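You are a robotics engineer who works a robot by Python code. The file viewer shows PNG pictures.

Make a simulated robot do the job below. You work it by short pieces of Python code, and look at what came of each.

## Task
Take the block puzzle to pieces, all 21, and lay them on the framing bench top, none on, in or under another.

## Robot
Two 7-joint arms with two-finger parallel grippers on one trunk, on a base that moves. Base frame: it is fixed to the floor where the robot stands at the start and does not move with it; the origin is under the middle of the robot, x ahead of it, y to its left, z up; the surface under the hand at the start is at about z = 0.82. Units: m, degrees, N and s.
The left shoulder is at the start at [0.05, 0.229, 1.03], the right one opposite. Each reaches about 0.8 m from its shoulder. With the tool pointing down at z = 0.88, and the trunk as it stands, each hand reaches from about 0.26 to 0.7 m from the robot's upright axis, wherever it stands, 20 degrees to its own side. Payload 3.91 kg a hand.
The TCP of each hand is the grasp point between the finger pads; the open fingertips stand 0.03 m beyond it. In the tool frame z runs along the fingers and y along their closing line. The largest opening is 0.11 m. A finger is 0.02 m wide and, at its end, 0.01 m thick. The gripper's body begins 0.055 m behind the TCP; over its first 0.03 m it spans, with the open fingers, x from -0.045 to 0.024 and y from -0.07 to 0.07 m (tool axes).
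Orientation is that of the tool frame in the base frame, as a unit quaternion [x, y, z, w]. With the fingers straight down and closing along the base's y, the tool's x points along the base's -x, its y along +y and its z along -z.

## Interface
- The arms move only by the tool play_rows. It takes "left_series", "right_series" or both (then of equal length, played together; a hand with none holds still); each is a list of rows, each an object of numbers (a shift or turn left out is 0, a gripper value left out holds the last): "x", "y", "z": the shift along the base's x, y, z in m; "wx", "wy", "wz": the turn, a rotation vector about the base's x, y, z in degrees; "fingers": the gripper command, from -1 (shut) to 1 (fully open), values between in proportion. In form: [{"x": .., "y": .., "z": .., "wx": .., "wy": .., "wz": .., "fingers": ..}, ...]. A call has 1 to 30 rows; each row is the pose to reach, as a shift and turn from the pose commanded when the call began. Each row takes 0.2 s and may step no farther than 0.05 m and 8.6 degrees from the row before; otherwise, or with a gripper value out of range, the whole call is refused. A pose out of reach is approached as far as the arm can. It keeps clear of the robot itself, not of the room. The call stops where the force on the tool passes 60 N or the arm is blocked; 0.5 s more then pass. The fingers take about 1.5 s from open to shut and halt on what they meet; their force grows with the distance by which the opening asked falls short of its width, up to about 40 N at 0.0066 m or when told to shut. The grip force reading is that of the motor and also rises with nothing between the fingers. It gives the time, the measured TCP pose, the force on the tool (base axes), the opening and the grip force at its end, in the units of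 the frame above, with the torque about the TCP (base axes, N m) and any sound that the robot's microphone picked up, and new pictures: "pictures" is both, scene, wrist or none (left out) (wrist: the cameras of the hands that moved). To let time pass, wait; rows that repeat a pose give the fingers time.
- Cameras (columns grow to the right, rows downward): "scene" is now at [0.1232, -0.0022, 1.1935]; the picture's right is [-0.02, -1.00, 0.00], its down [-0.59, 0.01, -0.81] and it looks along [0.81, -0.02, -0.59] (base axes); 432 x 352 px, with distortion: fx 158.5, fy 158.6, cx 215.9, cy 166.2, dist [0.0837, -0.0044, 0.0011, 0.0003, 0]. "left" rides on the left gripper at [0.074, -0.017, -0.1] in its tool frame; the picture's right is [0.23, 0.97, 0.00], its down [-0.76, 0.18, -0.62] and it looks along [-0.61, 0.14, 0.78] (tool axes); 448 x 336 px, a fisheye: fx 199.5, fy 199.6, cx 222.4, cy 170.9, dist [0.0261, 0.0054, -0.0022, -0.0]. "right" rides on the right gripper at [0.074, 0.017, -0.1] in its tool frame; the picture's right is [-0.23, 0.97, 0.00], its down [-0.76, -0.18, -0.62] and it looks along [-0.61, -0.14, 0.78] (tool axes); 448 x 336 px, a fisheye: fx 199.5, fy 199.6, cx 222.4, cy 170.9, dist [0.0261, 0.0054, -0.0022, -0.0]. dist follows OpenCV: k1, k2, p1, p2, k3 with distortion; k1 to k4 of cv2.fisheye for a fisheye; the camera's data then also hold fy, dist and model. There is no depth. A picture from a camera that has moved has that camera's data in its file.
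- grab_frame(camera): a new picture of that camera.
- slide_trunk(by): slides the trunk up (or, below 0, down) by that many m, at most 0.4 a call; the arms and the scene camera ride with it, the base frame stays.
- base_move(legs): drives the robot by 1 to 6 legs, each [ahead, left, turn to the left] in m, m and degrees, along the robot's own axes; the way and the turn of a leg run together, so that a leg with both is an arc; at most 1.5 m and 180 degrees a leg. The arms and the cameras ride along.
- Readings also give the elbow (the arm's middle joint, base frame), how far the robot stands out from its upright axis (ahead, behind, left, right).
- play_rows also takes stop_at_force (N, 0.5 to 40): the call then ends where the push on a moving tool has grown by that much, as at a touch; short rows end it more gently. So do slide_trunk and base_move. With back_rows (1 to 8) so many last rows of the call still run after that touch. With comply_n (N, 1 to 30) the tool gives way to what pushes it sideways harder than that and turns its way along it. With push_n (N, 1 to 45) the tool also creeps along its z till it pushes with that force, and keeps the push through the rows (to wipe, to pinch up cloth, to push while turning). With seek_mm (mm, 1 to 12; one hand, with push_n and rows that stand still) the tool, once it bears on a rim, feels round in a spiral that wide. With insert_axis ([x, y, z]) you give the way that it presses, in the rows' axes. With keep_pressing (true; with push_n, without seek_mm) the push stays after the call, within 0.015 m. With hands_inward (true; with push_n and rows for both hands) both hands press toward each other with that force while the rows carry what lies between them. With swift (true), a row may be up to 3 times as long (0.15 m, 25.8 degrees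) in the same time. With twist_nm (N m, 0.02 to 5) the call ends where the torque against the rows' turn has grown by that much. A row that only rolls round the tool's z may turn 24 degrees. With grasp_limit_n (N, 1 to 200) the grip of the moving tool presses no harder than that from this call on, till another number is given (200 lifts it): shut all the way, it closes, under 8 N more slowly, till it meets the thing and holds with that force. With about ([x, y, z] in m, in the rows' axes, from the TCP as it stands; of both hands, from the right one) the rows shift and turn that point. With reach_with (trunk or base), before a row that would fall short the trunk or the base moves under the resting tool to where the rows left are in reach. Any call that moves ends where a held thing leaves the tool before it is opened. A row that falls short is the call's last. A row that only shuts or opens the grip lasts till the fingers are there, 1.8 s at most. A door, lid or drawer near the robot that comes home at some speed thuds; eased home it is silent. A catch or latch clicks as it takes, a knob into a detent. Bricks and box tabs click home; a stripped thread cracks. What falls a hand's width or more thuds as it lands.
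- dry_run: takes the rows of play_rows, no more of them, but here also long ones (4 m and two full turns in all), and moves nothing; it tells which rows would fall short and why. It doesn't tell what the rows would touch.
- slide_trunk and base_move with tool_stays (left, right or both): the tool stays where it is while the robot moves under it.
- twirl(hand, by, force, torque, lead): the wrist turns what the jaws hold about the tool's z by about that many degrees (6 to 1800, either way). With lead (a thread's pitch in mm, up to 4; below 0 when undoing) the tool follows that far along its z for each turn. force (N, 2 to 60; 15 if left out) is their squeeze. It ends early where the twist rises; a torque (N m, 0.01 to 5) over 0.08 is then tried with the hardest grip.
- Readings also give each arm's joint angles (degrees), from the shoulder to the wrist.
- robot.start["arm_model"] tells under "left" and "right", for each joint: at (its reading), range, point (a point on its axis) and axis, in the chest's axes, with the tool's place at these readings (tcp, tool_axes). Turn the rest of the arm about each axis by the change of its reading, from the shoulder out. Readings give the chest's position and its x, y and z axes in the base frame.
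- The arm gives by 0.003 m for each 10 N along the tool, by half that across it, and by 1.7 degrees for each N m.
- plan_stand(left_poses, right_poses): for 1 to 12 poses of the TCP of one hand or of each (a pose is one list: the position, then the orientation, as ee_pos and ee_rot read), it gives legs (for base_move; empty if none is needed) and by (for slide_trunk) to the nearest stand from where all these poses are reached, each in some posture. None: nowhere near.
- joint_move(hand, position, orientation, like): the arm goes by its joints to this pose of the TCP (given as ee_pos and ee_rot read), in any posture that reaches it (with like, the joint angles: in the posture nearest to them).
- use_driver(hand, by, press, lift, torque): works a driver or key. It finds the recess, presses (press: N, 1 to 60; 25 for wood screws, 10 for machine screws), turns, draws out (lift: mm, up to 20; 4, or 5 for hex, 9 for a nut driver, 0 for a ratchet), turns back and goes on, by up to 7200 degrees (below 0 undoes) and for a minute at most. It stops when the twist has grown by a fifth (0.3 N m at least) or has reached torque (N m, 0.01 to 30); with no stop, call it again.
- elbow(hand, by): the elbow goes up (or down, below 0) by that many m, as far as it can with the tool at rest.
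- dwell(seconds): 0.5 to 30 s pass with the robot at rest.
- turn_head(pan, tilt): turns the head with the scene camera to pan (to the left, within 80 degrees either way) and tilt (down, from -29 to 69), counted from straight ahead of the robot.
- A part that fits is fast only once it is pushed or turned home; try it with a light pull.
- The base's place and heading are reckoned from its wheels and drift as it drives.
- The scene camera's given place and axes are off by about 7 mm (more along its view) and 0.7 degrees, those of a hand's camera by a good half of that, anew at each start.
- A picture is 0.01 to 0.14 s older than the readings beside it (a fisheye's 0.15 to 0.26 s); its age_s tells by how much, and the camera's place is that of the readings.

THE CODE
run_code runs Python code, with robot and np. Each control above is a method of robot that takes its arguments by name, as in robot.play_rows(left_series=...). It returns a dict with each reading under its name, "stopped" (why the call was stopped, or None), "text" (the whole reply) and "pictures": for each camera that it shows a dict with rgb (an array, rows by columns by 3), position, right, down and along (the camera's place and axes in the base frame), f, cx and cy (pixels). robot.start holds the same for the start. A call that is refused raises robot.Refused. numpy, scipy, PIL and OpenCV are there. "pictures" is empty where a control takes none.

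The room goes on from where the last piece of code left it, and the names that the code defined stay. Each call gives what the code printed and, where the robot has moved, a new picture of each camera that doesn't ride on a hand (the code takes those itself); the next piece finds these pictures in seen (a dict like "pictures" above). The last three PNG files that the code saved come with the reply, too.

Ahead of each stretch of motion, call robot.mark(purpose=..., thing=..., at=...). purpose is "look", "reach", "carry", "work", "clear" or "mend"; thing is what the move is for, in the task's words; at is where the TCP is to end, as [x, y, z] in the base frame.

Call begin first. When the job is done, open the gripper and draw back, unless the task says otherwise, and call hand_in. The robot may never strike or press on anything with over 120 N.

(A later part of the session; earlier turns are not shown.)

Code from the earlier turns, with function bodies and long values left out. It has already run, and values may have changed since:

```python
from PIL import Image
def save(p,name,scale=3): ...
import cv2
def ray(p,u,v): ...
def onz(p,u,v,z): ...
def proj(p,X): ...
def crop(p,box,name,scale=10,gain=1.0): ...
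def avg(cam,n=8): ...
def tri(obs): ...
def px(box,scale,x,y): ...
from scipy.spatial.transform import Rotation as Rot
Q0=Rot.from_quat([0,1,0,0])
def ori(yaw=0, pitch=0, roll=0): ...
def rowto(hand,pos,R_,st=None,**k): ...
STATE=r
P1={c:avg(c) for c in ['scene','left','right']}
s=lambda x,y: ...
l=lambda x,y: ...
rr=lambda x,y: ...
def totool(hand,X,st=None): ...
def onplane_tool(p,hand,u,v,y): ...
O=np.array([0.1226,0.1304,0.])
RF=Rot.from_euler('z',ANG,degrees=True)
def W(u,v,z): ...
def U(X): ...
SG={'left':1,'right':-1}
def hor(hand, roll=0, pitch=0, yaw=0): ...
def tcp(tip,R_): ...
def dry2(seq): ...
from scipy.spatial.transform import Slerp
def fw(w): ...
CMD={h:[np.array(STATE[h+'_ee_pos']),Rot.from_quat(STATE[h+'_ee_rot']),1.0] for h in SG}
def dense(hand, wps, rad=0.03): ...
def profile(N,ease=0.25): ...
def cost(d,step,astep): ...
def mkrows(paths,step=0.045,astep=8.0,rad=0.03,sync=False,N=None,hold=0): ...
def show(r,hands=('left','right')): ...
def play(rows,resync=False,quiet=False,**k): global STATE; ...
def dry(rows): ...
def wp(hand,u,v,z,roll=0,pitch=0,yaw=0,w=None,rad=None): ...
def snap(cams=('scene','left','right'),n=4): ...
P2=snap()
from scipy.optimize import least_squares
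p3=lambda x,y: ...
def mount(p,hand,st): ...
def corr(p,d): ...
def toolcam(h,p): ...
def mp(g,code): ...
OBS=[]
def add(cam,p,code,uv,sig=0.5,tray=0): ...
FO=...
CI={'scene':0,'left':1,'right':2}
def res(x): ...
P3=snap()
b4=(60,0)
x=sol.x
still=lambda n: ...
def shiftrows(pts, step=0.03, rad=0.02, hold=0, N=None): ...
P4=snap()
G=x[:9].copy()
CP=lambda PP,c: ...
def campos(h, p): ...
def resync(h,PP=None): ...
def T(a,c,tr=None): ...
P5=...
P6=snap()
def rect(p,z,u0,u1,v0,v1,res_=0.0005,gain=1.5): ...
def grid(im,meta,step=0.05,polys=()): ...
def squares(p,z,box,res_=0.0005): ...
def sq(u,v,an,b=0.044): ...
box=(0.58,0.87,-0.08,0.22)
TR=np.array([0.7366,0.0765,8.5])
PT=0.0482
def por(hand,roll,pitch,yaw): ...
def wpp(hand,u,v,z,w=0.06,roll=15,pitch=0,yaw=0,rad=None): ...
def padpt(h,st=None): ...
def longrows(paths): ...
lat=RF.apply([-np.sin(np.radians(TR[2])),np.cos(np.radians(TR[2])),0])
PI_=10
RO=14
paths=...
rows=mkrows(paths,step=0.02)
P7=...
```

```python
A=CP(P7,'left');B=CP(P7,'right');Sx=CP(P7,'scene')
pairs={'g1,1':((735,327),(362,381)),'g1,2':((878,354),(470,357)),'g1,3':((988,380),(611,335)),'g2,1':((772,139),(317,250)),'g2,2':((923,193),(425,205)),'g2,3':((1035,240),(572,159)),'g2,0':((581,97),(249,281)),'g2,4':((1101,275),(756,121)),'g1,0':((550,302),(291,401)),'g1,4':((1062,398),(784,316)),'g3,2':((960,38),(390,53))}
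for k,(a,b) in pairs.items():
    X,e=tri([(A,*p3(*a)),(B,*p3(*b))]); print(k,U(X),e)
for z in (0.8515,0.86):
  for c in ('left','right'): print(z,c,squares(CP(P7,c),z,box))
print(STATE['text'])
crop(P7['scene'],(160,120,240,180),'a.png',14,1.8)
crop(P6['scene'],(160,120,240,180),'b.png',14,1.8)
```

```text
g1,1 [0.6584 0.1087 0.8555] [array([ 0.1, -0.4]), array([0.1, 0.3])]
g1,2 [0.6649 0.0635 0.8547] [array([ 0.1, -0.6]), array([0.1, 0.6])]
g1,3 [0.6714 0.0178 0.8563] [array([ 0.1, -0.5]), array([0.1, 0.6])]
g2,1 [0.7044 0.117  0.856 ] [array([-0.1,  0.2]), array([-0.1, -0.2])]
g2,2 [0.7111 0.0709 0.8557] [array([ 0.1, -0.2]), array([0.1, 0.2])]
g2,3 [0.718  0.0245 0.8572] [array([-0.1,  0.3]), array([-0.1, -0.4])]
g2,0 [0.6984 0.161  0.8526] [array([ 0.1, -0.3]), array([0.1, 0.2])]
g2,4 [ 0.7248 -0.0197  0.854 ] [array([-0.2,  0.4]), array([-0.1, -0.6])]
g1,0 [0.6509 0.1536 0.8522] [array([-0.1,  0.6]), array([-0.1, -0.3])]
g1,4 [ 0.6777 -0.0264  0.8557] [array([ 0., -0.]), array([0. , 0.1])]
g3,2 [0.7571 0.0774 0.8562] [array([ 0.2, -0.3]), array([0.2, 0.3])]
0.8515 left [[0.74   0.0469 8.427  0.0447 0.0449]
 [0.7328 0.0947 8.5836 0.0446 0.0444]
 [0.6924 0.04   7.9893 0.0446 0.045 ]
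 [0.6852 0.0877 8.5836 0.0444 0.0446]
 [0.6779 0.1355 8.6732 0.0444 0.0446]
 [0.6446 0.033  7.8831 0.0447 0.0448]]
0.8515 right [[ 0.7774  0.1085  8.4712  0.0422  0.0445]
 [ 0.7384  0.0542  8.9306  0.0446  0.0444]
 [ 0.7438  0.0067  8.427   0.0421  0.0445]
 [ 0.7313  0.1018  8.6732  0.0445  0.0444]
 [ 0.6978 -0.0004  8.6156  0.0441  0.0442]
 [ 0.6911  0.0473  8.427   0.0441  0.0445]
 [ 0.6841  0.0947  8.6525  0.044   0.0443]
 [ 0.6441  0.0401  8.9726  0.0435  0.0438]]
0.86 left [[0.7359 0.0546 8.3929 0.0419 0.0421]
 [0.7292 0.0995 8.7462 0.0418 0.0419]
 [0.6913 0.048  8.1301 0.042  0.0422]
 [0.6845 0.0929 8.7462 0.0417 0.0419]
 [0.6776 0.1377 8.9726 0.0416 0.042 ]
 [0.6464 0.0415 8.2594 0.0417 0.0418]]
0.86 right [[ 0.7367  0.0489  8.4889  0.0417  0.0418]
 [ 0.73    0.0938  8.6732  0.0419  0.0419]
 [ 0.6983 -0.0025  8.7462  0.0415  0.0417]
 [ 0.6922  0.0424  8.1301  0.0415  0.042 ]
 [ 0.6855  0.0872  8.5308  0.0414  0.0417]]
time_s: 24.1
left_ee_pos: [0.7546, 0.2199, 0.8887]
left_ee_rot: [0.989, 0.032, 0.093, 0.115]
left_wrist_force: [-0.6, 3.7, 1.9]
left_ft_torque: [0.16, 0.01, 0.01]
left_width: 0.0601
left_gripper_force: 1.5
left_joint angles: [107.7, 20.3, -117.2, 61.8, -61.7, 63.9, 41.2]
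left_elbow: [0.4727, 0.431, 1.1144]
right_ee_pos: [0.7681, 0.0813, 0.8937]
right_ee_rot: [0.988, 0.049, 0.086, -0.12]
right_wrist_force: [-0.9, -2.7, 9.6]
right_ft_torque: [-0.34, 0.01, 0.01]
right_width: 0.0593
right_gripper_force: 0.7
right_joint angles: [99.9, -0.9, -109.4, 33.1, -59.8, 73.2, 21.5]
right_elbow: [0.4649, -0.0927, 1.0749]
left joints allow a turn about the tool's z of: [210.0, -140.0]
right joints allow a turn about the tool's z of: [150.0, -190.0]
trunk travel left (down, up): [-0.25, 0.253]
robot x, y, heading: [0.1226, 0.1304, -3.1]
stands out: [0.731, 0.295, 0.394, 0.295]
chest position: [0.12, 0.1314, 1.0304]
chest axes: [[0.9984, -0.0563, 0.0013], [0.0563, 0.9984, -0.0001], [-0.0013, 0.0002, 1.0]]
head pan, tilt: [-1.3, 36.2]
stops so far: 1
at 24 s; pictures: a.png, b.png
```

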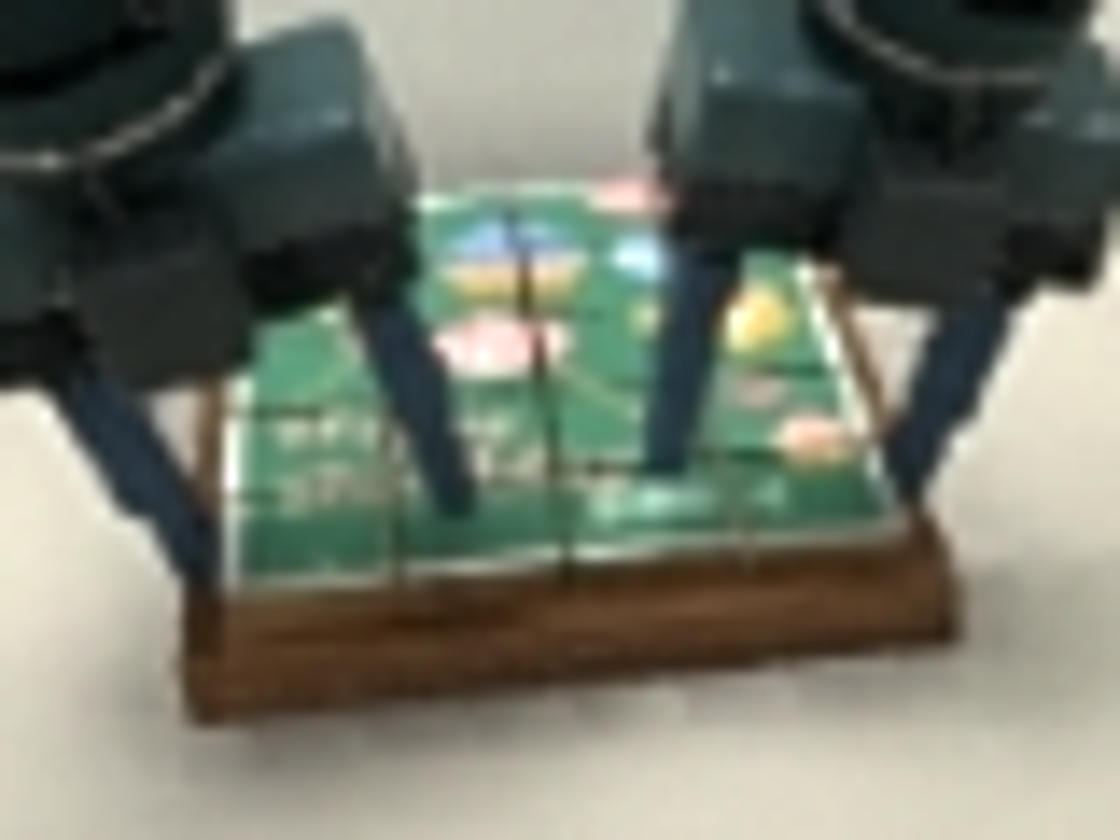

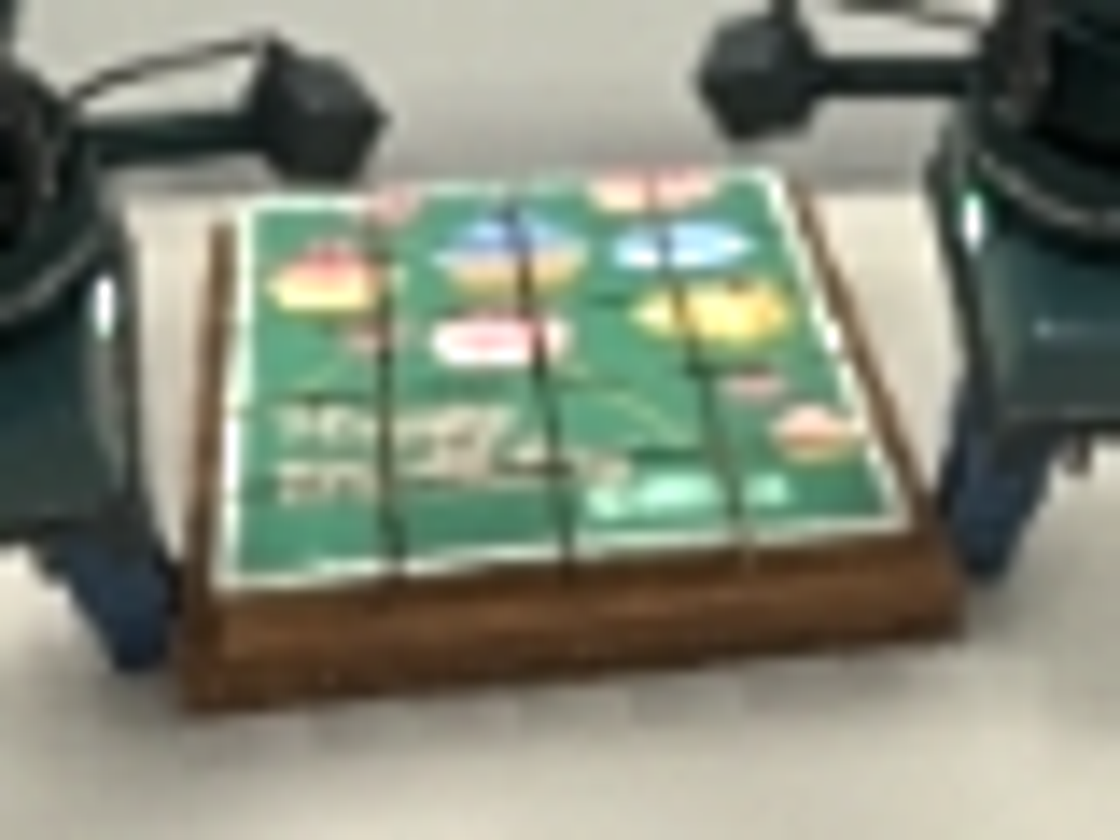

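```python
def blockobs(PP,c,tr,z=0.8535):
    p=CP(PP,c); q=squares(p,z,(0.58,0.9,-0.08,0.24)); out=[]
    for u,v,an,w_,h_ in q:
        if abs(w_-h_)>0.0009: continue
        t=np.radians(tr[2]); a=(u-tr[0])*np.cos(t)+(v-tr[1])*np.sin(t); c_=-(u-tr[0])*np.sin(t)+(v-tr[1])*np.cos(t)
        i=int(round(a/0.0475+2)); j=int(round(1.5-c_/0.0475))
        out.append((('g',i+0.5,j+0.5),proj(p,W(u,v,z))[0]))
    return out
OBS=[o for o in OBS if o[5]==0]; n0=len(OBS)
for PP in (P5,P6,P7):
    for c in SG:
        for code,uv in blockobs(PP,c,TR): add(c,PP[c],code,uv,0.4,1)
for k,(a,b) in pairs.items():
    code=('g',int(k[1]),int(k[3])); add('left',P7['left'],code,p3(*a),0.6,1); add('right',P7['right'],code,p3(*b),0.6,1)
for code,xy in [(('r',-1,1),(103,660)),(('b',-1,1),(153,628)),(('g',0,0),(27,622))]: add('left',P4['left'],code,px(b4,4,*xy),0.6,1)
for code,xy in [(('r',-1,-1),(1250,222)),(('b',-1,-1),(1185,220)),(('g',0,4),(1305,158))]: add('right',P4['right'],code,px(b4,4,*xy),0.6,1)
for code,xy in [(('r',-1,1),(1010,663)),(('g',0,0),(989,593))]: add('left',P5['left'],code,px(b4,4,*xy),0.5,1)
for code,xy in [(('r',-1,-1),(286,652)),(('g',0,4),(302,583))]: add('right',P5['right'],code,px(b4,4,*xy),0.5,1)
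FO2=FO+[('left',(1,-0.03),p3(538,368)),('left',(1,0.03),p3(789,421)),('left',(-1,0.03),p3(766,478)),('right',(1,-0.03),p3(545,422)),('right',(-1,-0.03),p3(566,480)),('right',(1,0.03),p3(785,372))]
pics=[]
for o in OBS:
    if not any(o[1] is p for p in pics): pics.append(o[1])
pid=[[o[1] is p for p in pics].index(True) for o in OBS]
def res2(x,sp=0.0008,sr=0.12):
    g=x[:9]; D=x[9:27].reshape(3,6); hw,zt=x[27:29]; g2=g.copy(); g2[:3]=x[29:32]; E=x[32:].reshape(-1,6); out=[]
    cp=[None]*len(pics)
    for (cam,p,code,uv,sig,tr),k in zip(OBS,pid):
        if cp[k] is None: cp[k]=corr(p,D[CI[cam]]+E[k])
        out+=list((proj(cp[k],mp(g2 if tr else g,code))[0]-uv)/sig)
    for h,(sx,y),uv in FO2:
        out+=list((proj(corr(toolcam(h,P2[h]),D[CI[h]]),[sx*hw,y,zt])[0]-uv)/0.8)
    out+=list(D[0,:3]/0.006)+list(D[0,3:]/np.radians(0.6))
    for i in (1,2): out+=list(D[i,:3]/0.003)+list(D[i,3:]/np.radians(0.35))
    out+=[(zt-0.03)/0.001,(hw-0.0095)/0.001]
    out+=list((E[:,:3]/sp).ravel())+list((E[:,3:]/np.radians(sr)).ravel())
    return np.array(out)
x2=np.r_[x[:29],TR[0],TR[1],np.radians(TR[2]),np.zeros(6*len(pics))]
sol=least_squares(res2,x2,x_scale=0.001,loss='soft_l1',max_nfev=25);x2=sol.x
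cov=np.linalg.inv(sol.jac.T@sol.jac)
print(x2[:9],np.sqrt(np.diag(cov))[:9]); print(x2[9:27].reshape(3,6)*[1000,1000,1000,57.3,57.3,57.3],x2[27:32]); print(np.sqrt(np.mean(res2(x2)**2)),np.abs(res2(x2)).max())
names={id(PP[c]):n+c for n,PP in dict(P1=P1,P2=P2,P3=P3,P4=P4,P5=P5,P6=P6,P7=P7).items() for c in PP}
for p,e in zip(pics,x2[32:].reshape(-1,6)):
    M=np.stack([p['right'],p['down'],p['along']],1)
    print(names[id(p)],(RF.inv().apply(M@e[:3])*1000).round(1),(RF.inv().apply(M@e[3:])*57.3).round(2))
```

```text
[0.7411 0.1025 0.006  0.0476 0.0431 0.8523 0.8404 0.8197 0.0103] [0.0006 0.0005 0.0022 0.0001 0.0003 0.0011 0.0012 0.0013 0.0002]
[[-4.4018 -0.7197  2.5775 -0.6953 -0.1268  0.2227]
 [ 1.4547 -0.734   3.9152 -0.1519  0.2651  0.1016]
 [-0.6671 -0.0156 -0.421  -0.1245  0.3484  0.0221]] [0.0092 0.0295 0.735  0.0753 0.1467]
0.8152184869052292 4.247141748604335
P2left [-0.2 -0.3  0.5] [ 0.    0.04 -0.23]
P2right [0.1 0.  0.7] [-0.02 -0.    0.21]
P1scene [ 0.   0.1 -0. ] [ 0.01  0.02 -0.  ]
P1left [-0.1  0.4  0.3] [ 0.05 -0.04  0.06]
P1right [0.1 0.1 0.1] [ 0.01 -0.02  0.01]
P3left [-0.  -0.3  0.4] [-0.05 -0.01  0.04]
P3right [-0.1 -0.   0.2] [ 0.03  0.01 -0.08]
P5left [-0.5 -1.9 -1.6] [-0.06  0.04  0.02]
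P5right [-2.4  1.2 -0.2] [ 0.07  0.02 -0.02]
P6left [ 0.2 -1.5 -1.2] [-0.04  0.03 -0.  ]
P6right [ 0.1 -0.4 -0.8] [-0.01  0.01 -0.03]
P7left [-0.2  2.6 -1. ] [ 0.03 -0.01 -0.01]
P7right [ 0.3 -1.1 -0.8] [0.01 0.04 0.05]
P4left [0.1 0.7 0.5] [ 0.05 -0.03  0.03]
P4right [0.8 0.  0.9] [-0.   -0.09  0.  ]
at 24 s; pictures: none, as the robot has not moved
```

```python
DC={c:x2[9:27].reshape(3,6)[i] for c,i in CI.items()}; G=x2[:9].copy(); G2=G.copy(); G2[:3]=x2[29:32]
E={names[id(p)]:e for p,e in zip(pics,x2[32:].reshape(-1,6))}
def overlay(p,box_,scale,lines,name,gain=2.5):
    im=Image.fromarray(np.clip(p['rgb'].astype(float)*gain,0,255).astype(np.uint8)).crop(box_); im=np.array(im.resize((im.width*scale,im.height*scale),Image.BICUBIC))
    for pts,col in lines:
        uv=(proj(p,pts)-box_[:2]+0.5)*scale-0.5
        cv2.polylines(im,[np.round(uv).astype(np.int32)],False,col,1,cv2.LINE_AA)
    Image.fromarray(im).save(name)
lines=[]
for h in SG:
    Rt=Rot.from_quat(STATE[h+'_ee_rot']);p0=np.array(STATE[h+'_ee_pos'])
    for sy in (-1,1):
        y=sy*STATE[h+'_width']/2
        lines.append((p0+Rt.apply([[0.0093,y,0],[0.0093,y,0.03],[-0.0093,y,0.03],[-0.0093,y,0]]),(255,0,0)))
lines.append((np.array([mp(G2,('g',i,j)) for i,j in [(0,0),(0,2),(0,4),(1,4),(2,4),(2,2),(2,0),(1,0),(0,0)]]),(255,255,0)))
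overlay(corr(P7['left'],DC['left']+E['P7left']),(295,125,385,190),14,lines,'a.png')
overlay(corr(P7['right'],DC['right']+E['P7right']),(65,125,155,190),14,lines,'b.png')
overlay(corr(P7['scene'],DC['scene']),(160,135,240,180),16,lines,'c.png',2)
```

```text
at 24 s; pictures: a.png, b.png, c.png
```

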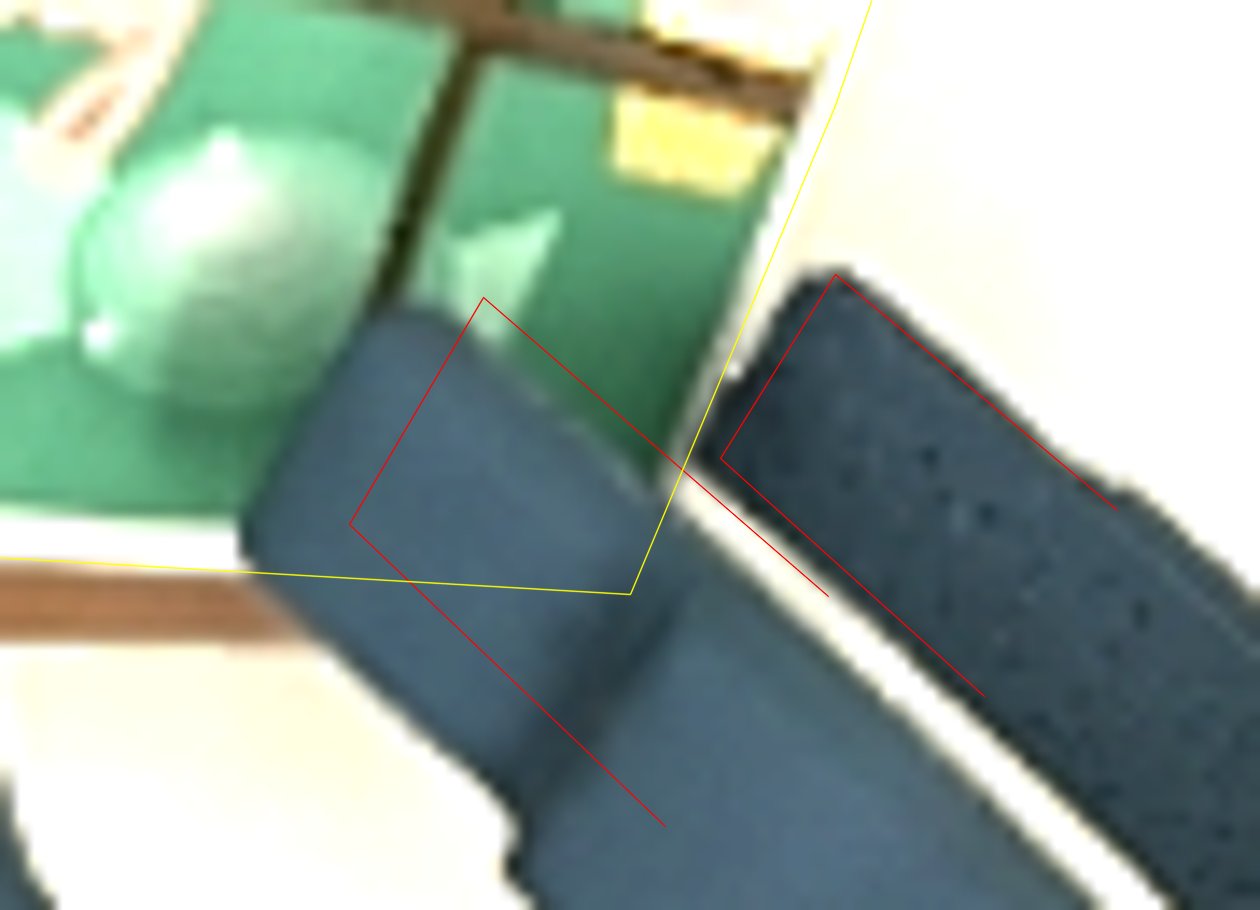

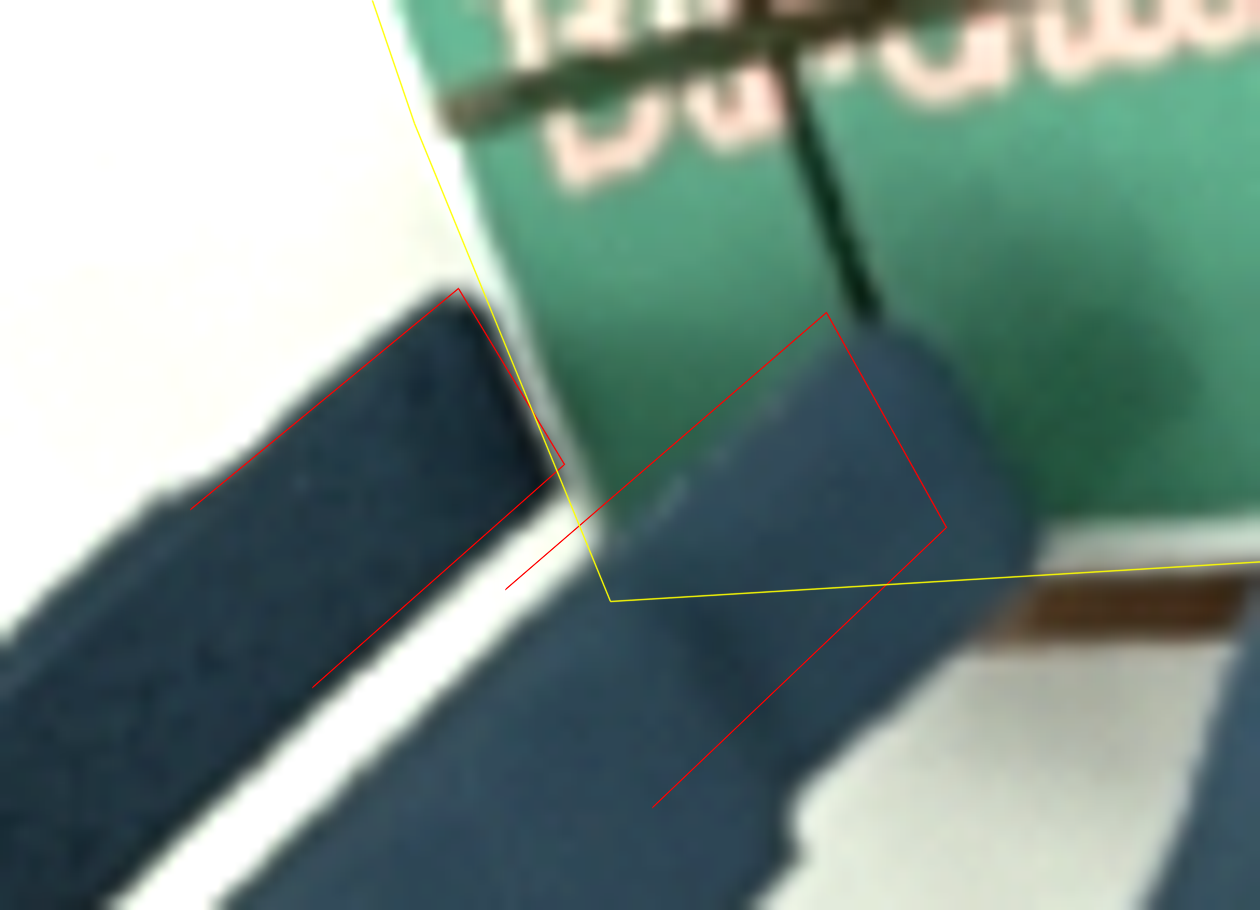

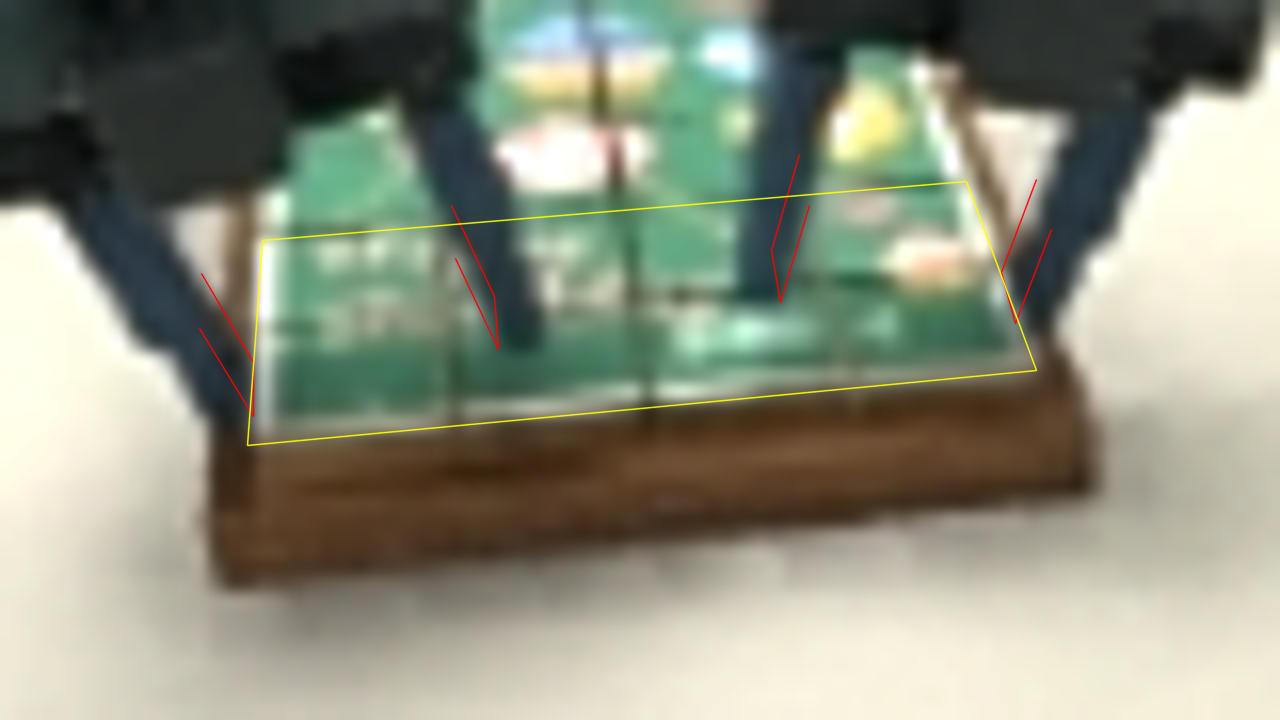

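```python
TR=np.array([0.735,0.0753,8.4]); PT=0.0474; BW=0.0435; ZT=0.854
for h in SG: CMD[h][0]=CMD[h][0]-SG[h]*lat*0.013
paths={h:[wpp(h,*T(-2*PT,SG[h]*0.094),0.861,0.06,RO,PI_,TR[2],0.004),wpp(h,*T(-2*PT,SG[h]*0.101),0.859,0.06,RO,PI_,TR[2],0.004),wpp(h,*T(-2*PT+0.001,SG[h]*0.099),0.846,0.06,RO,PI_,TR[2])] for h in SG}
rows=mkrows(paths,step=0.007); print(len(rows['left']),dry(rows))
robot.mark(purpose="mend",thing="front row of puzzle blocks",at=[float(a) for a in paths['left'][-1][0]])
r=play(rows)
P8=snap()
for h in SG: print(h,padpt(h),RF.inv().apply(campos(h,P8[h])-CMD[h][0]))
for c in ('left','right'): crop(P8[c],(0,0,448,250),c+'.png',3,1.5)
crop(P8['scene'],(160,135,240,180),'scene.png',16,1.8)
```

```text
6 every row is in reach
left tip [0.6307 0.1297 0.8523] F [-0.2 -0.2  4.1] w 0.0595 g 0.0 err [-0.2 -0.9 -0.8] 0.2 [107.2, 21.4, -117.2, 62.5, -62.2, 63.0, 40.6]
right tip [ 0.652  -0.0066  0.8541] F [ 0.6 -0.4  2.8] w 0.0595 g 0.0 err [0.6 1.1 0.9] 0.53 [99.1, 0.6, -109.2, 34.3, -60.0, 72.2, 20.7]
t 25.6 stopped None ["left joints allow a turn about the tool's z of: [210.0, -140.0]", "right joints allow a turn about the tool's z of: [160.0, -190.0]"]
left [0.6277 0.1584 0.8453] [-0.0015 -0.0018  0.0002]
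right [ 0.6575 -0.035   0.847 ] [0.0004 0.0014 0.0025]
at 26 s; pictures: scene, left.png, right.png, scene.png
```

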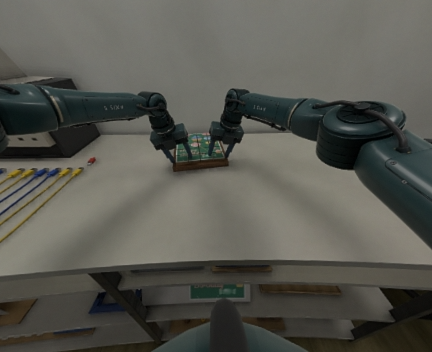

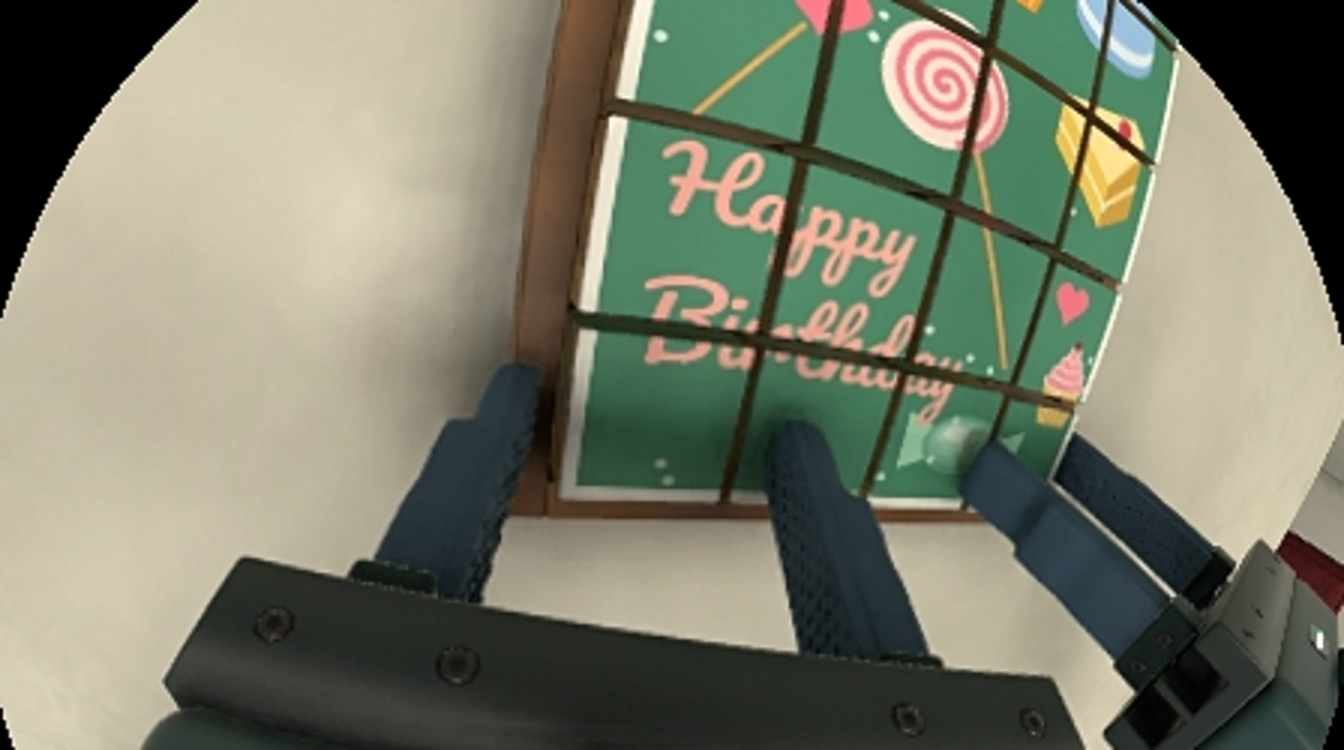

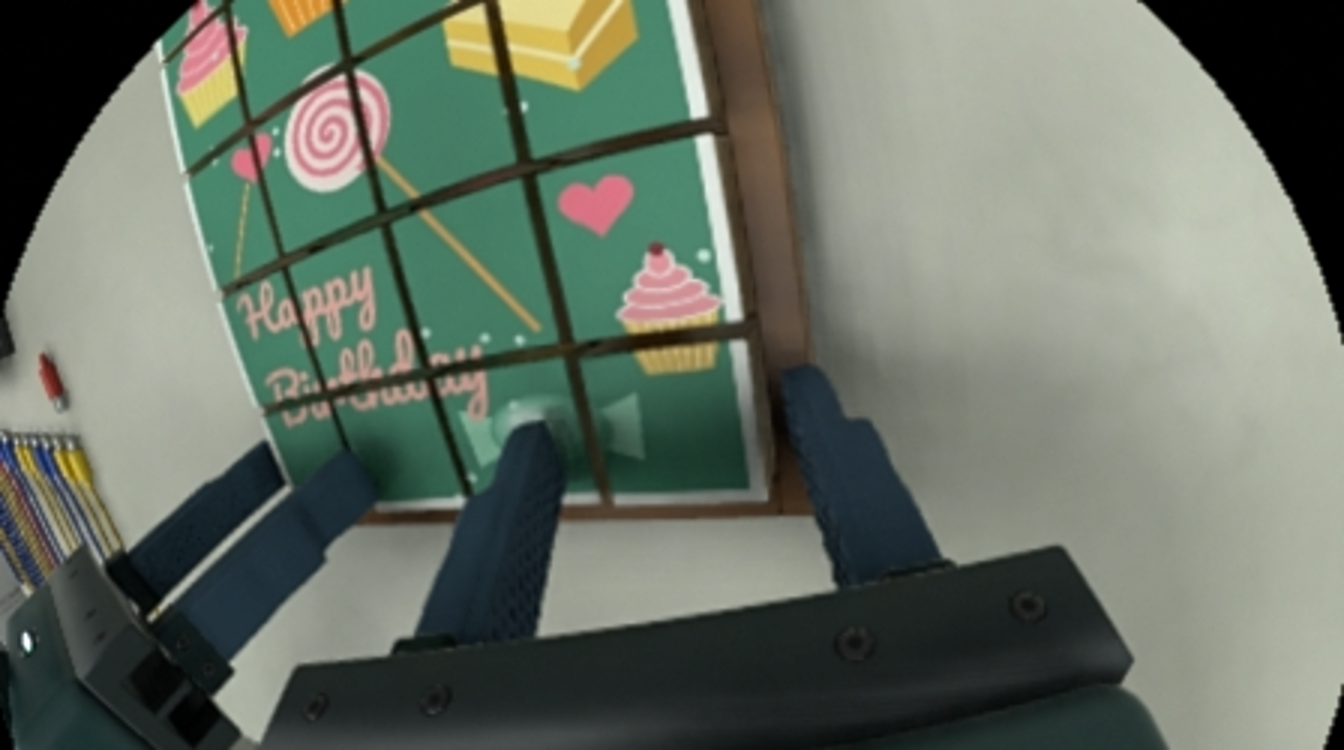

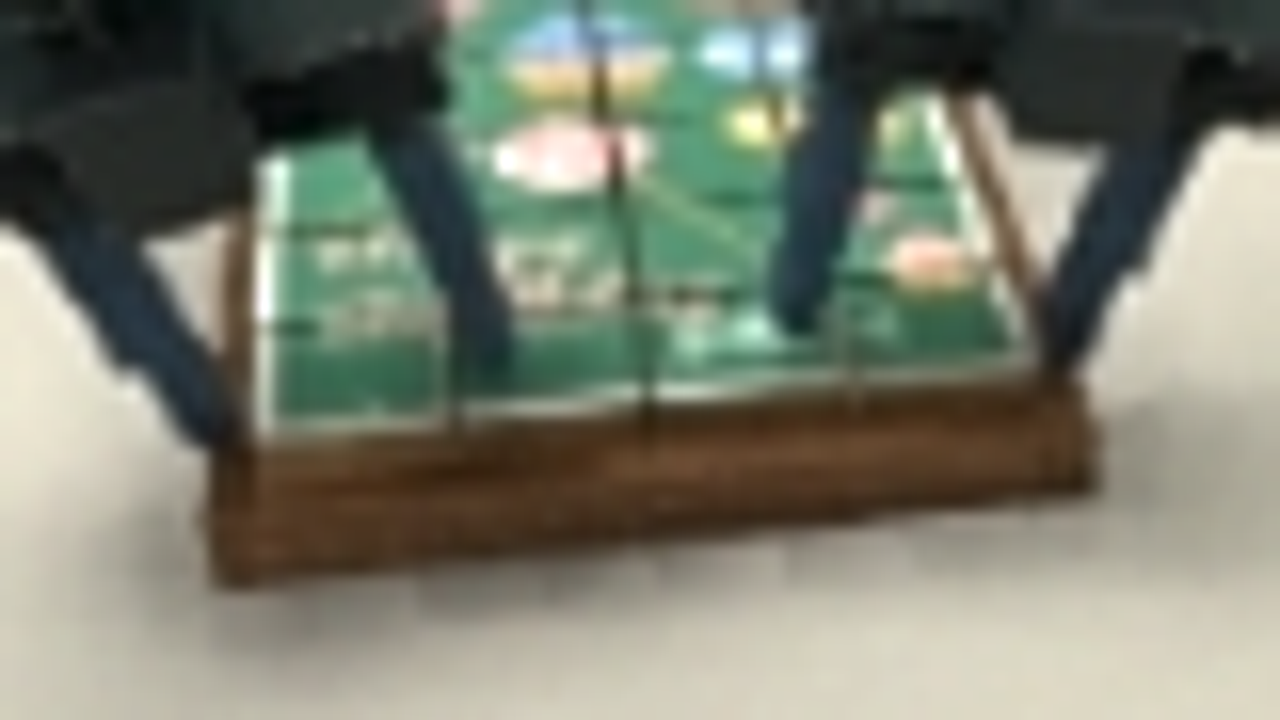

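```python
print(STATE['left_ft_torque'],STATE['right_ft_torque'])
dz={'left':0.003,'right':0.002}
paths={h:[(CMD[h][0]-SG[h]*lat*0.004+[0,0,dz[h]],CMD[h][1],None,0.002),(CMD[h][0]-SG[h]*lat*0.0205+[0,0,dz[h]],CMD[h][1],None)] for h in SG}
rows=mkrows(paths,step=0.005); print(len(rows['left']),dry(rows))
robot.mark(purpose="reach",thing="front row of puzzle blocks",at=[float(a) for a in paths['left'][-1][0]])
r=play(rows)
P9=snap()
for h in SG: print(h,padpt(h),RF.inv().apply(campos(h,P9[h])-CMD[h][0]),STATE[h+'_ft_torque'])
for c in ('left','right'): crop(P9[c],(0,0,448,250),c+'.png',3,1.5)
crop(P9['scene'],(160,135,240,180),'scene.png',16,1.8)
```

```text
[0.09, 0.01, -0.01] [-0.11, -0.01, 0.05]
6 every row is in reach
left tip [0.6345 0.1209 0.858 ] F [-4.8 19.3  4.1] w 0.0622 g 9.2 err [1.4 9.5 2.1] 2.1 [107.3, 18.7, -117.4, 60.1, -62.6, 64.9, 41.9]
right tip [0.6521 0.0005 0.8556] F [ -1.2 -21.1   3.7] w 0.062 g 10.1 err [  2.9 -11.    0.7] 2.42 [99.0, -2.5, -109.8, 31.0, -61.0, 73.8, 21.8]
t 27.1 stopped None ["left joints allow a turn about the tool's z of: [210.0, -140.0]", "right joints allow a turn about the tool's z of: [150.0, -190.0]"]
left [0.631  0.1512 0.8517] [-0.0017  0.007   0.0036] [0.82, 0.13, 0.05]
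right [ 0.6574 -0.0294  0.8494] [ 0.001  -0.0072  0.0049] [-0.87, 0.09, -0.09]
at 27 s; pictures: scene, left.png, right.png, scene.png
```

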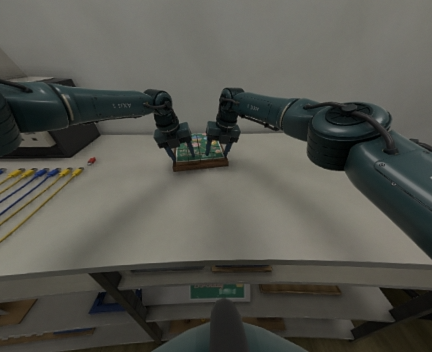

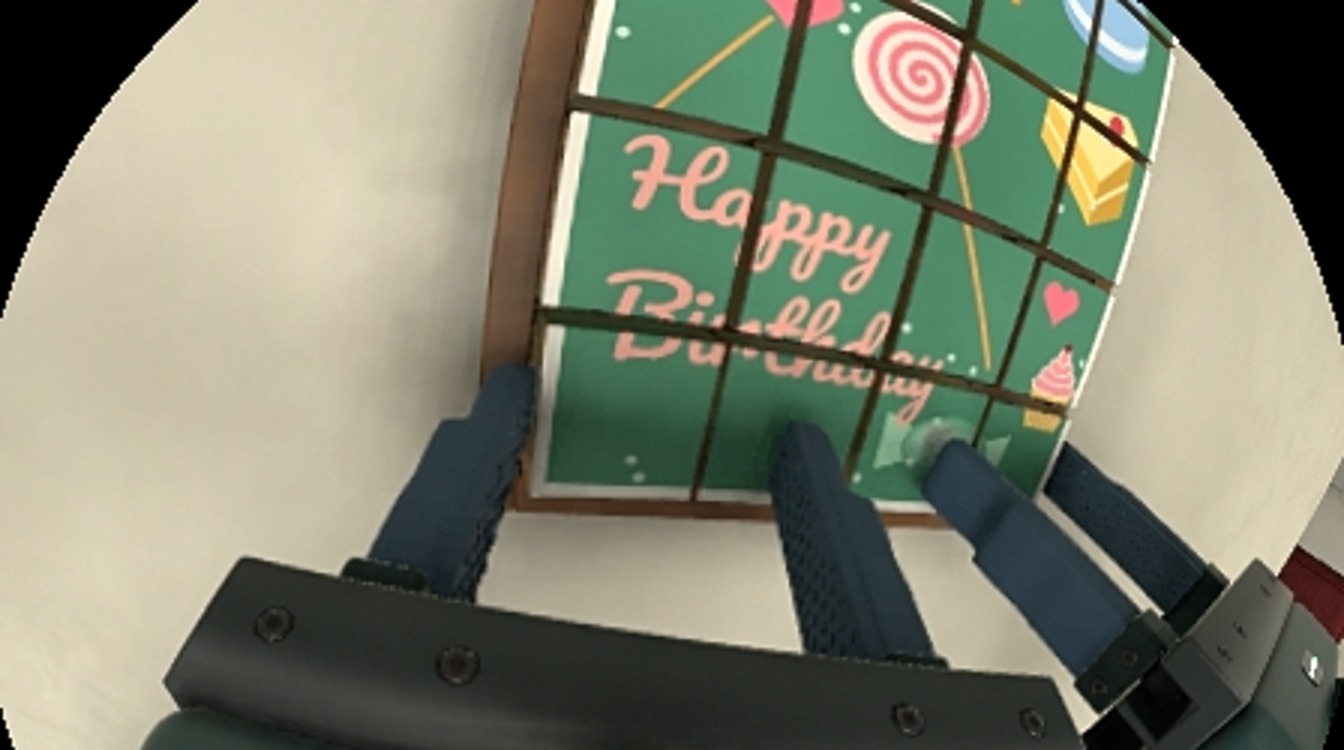

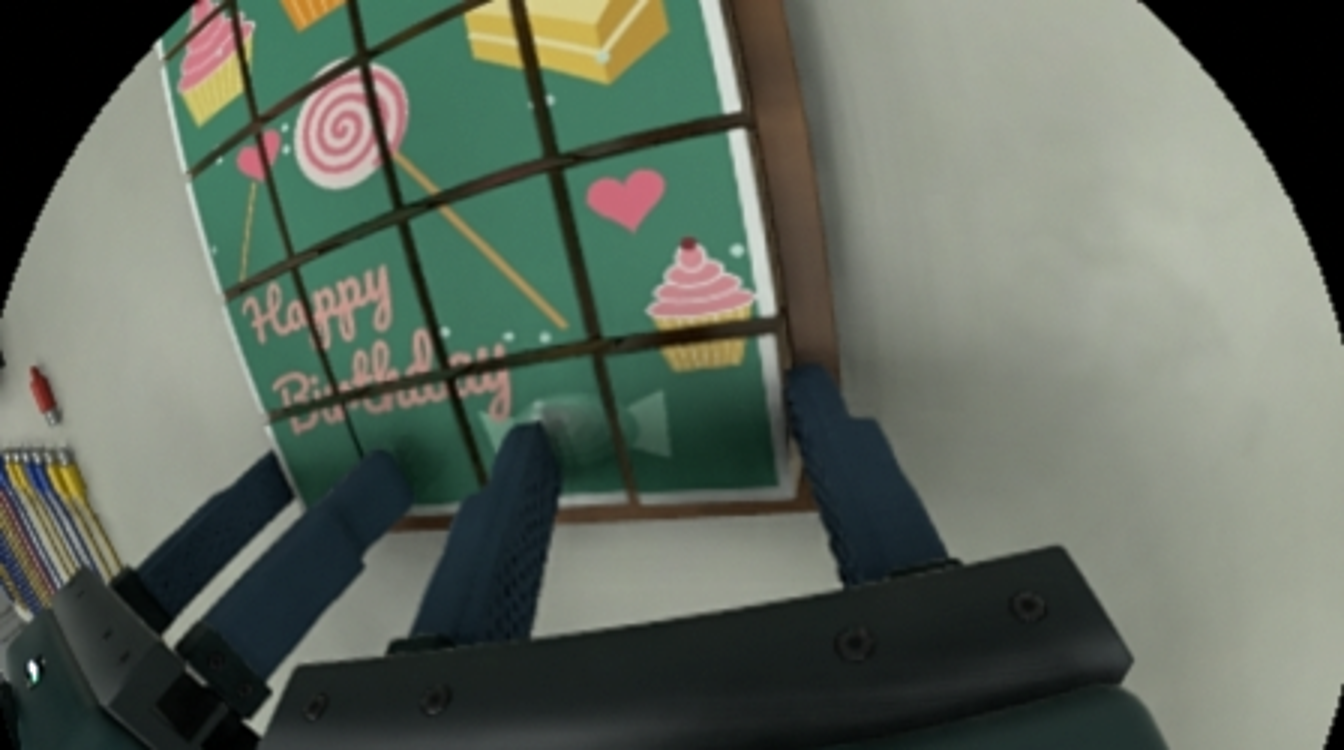

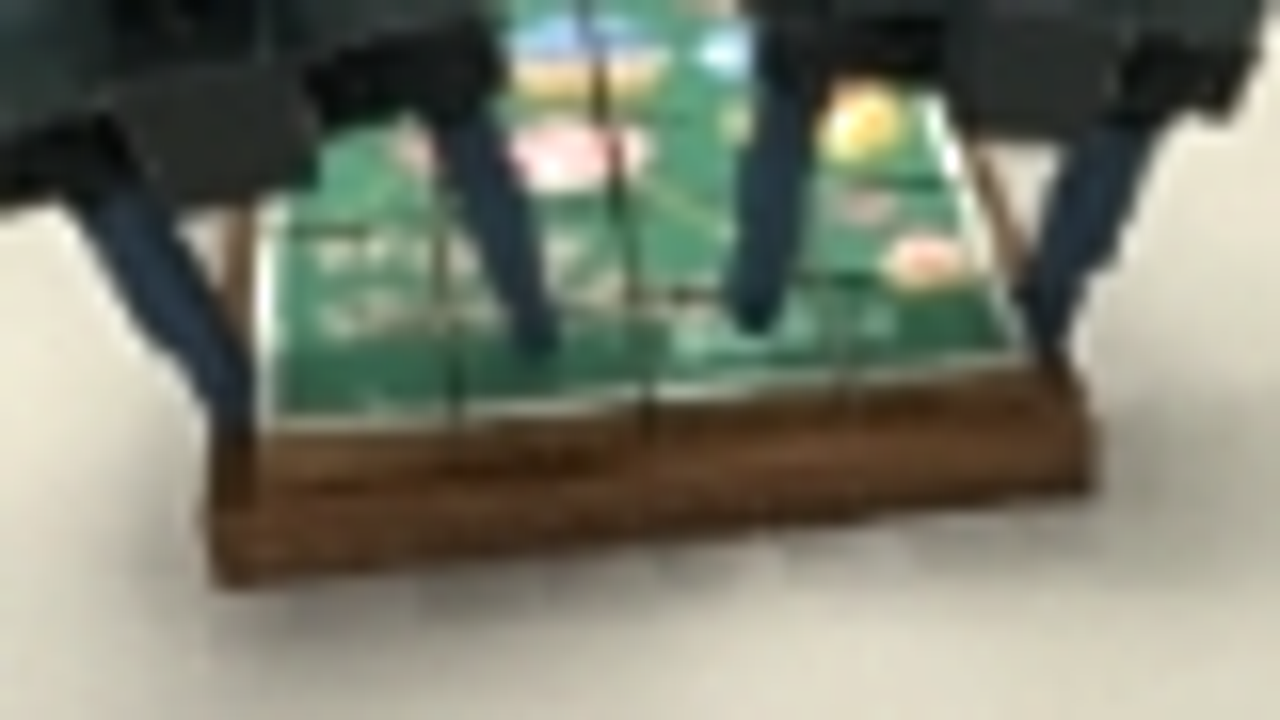

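```python
def pnp_pad(PP,h,tr=None,pitch=0.0476,zt=0.8523,minrow=1):
    tr=TR if tr is None else tr
    p=CP(PP,h); q=squares(p,0.853,(tr[0]-0.15,tr[0]+0.15,tr[1]-0.14,tr[1]+0.14)); X=[];uv=[]
    t=np.radians(tr[2])
    for u,v,an,w_,h_ in q:
        if abs(w_-h_)>0.0009: continue
        a=(u-tr[0])*np.cos(t)+(v-tr[1])*np.sin(t); c_=-(u-tr[0])*np.sin(t)+(v-tr[1])*np.cos(t)
        i=int(round(a/0.0475+2)); j=int(round(1.5-c_/0.0475))
        if i<minrow: continue
        X.append(W(*T((i-2)*pitch,(1.5-j)*pitch,tr),zt)); uv.append(proj(p,W(u,v,0.853))[0])
    f=lambda d:np.r_[((proj(corr(p,d),X)-np.array(uv))/0.25).ravel(),d[3:]/np.radians(0.12),d[:3]/0.01]
    d=least_squares(f,np.zeros(6),x_scale=0.001).x; pc=corr(p,d)
    tc=corr(toolcam(h,p),DC[h]); Mt=np.stack([tc['right'],tc['down'],tc['along']],1); Mw=np.stack([pc['right'],pc['down'],pc['along']],1)
    Rt=Mw@Mt.T; o=pc['position']-Rt@tc['position']; w=PP[h]['state'][h+'_width']
    return len(X),np.array([U(o+Rt@[sx*0.0093,-SG[h]*w/2,0.03]) for sx in (-1,1)]),U(o)
for n,PP in (('P7',P7),('P8',P8),('P9',P9)):
    for h in SG:
        k,pts,o=pnp_pad(PP,h); print(n,h,k,'near',pts[0],'far',pts[1],'tcp',o,'cmd',U(PP[h]['cmd'][h][0]))
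crop(P9['left'],(325,125,385,185),'a.png',16,2.2);crop(P9['right'],(65,125,125,185),'b.png',16,2.2)
crop(P9['right'],(240,90,300,180),'c.png',12,2.8)
```

```text
P7 left 5 near [0.6177 0.152  0.8518] far [0.6358 0.1548 0.855 ] tcp [0.6238 0.1306 0.8891] cmd [0.623  0.1416 0.8888]
P7 right 5 near [ 0.6472 -0.0302  0.8561] far [ 0.6653 -0.0276  0.8595] tcp [ 0.6467 -0.0082  0.8932] cmd [ 0.647  -0.0189  0.8888]
P8 left 5 near [0.6185 0.1581 0.8453] far [0.6366 0.1608 0.8486] tcp [0.6244 0.1371 0.8827] cmd [0.6247 0.137  0.8818]
P8 right 6 near [ 0.649  -0.0387  0.8465] far [ 0.6671 -0.036   0.8499] tcp [ 0.6484 -0.0168  0.8838] cmd [ 0.6472 -0.0156  0.8818]
P9 left 5 near [0.6195 0.1512 0.8489] far [0.6377 0.154  0.8521] tcp [0.6261 0.1278 0.8858] cmd [0.6277 0.1167 0.8848]
P9 right 6 near [ 0.6481 -0.0322  0.8491] far [ 0.6662 -0.0297  0.8524] tcp [ 0.6476 -0.0079  0.8859] cmd [0.6442 0.0046 0.8838]
at 27 s; pictures: a.png, b.png, c.png
```

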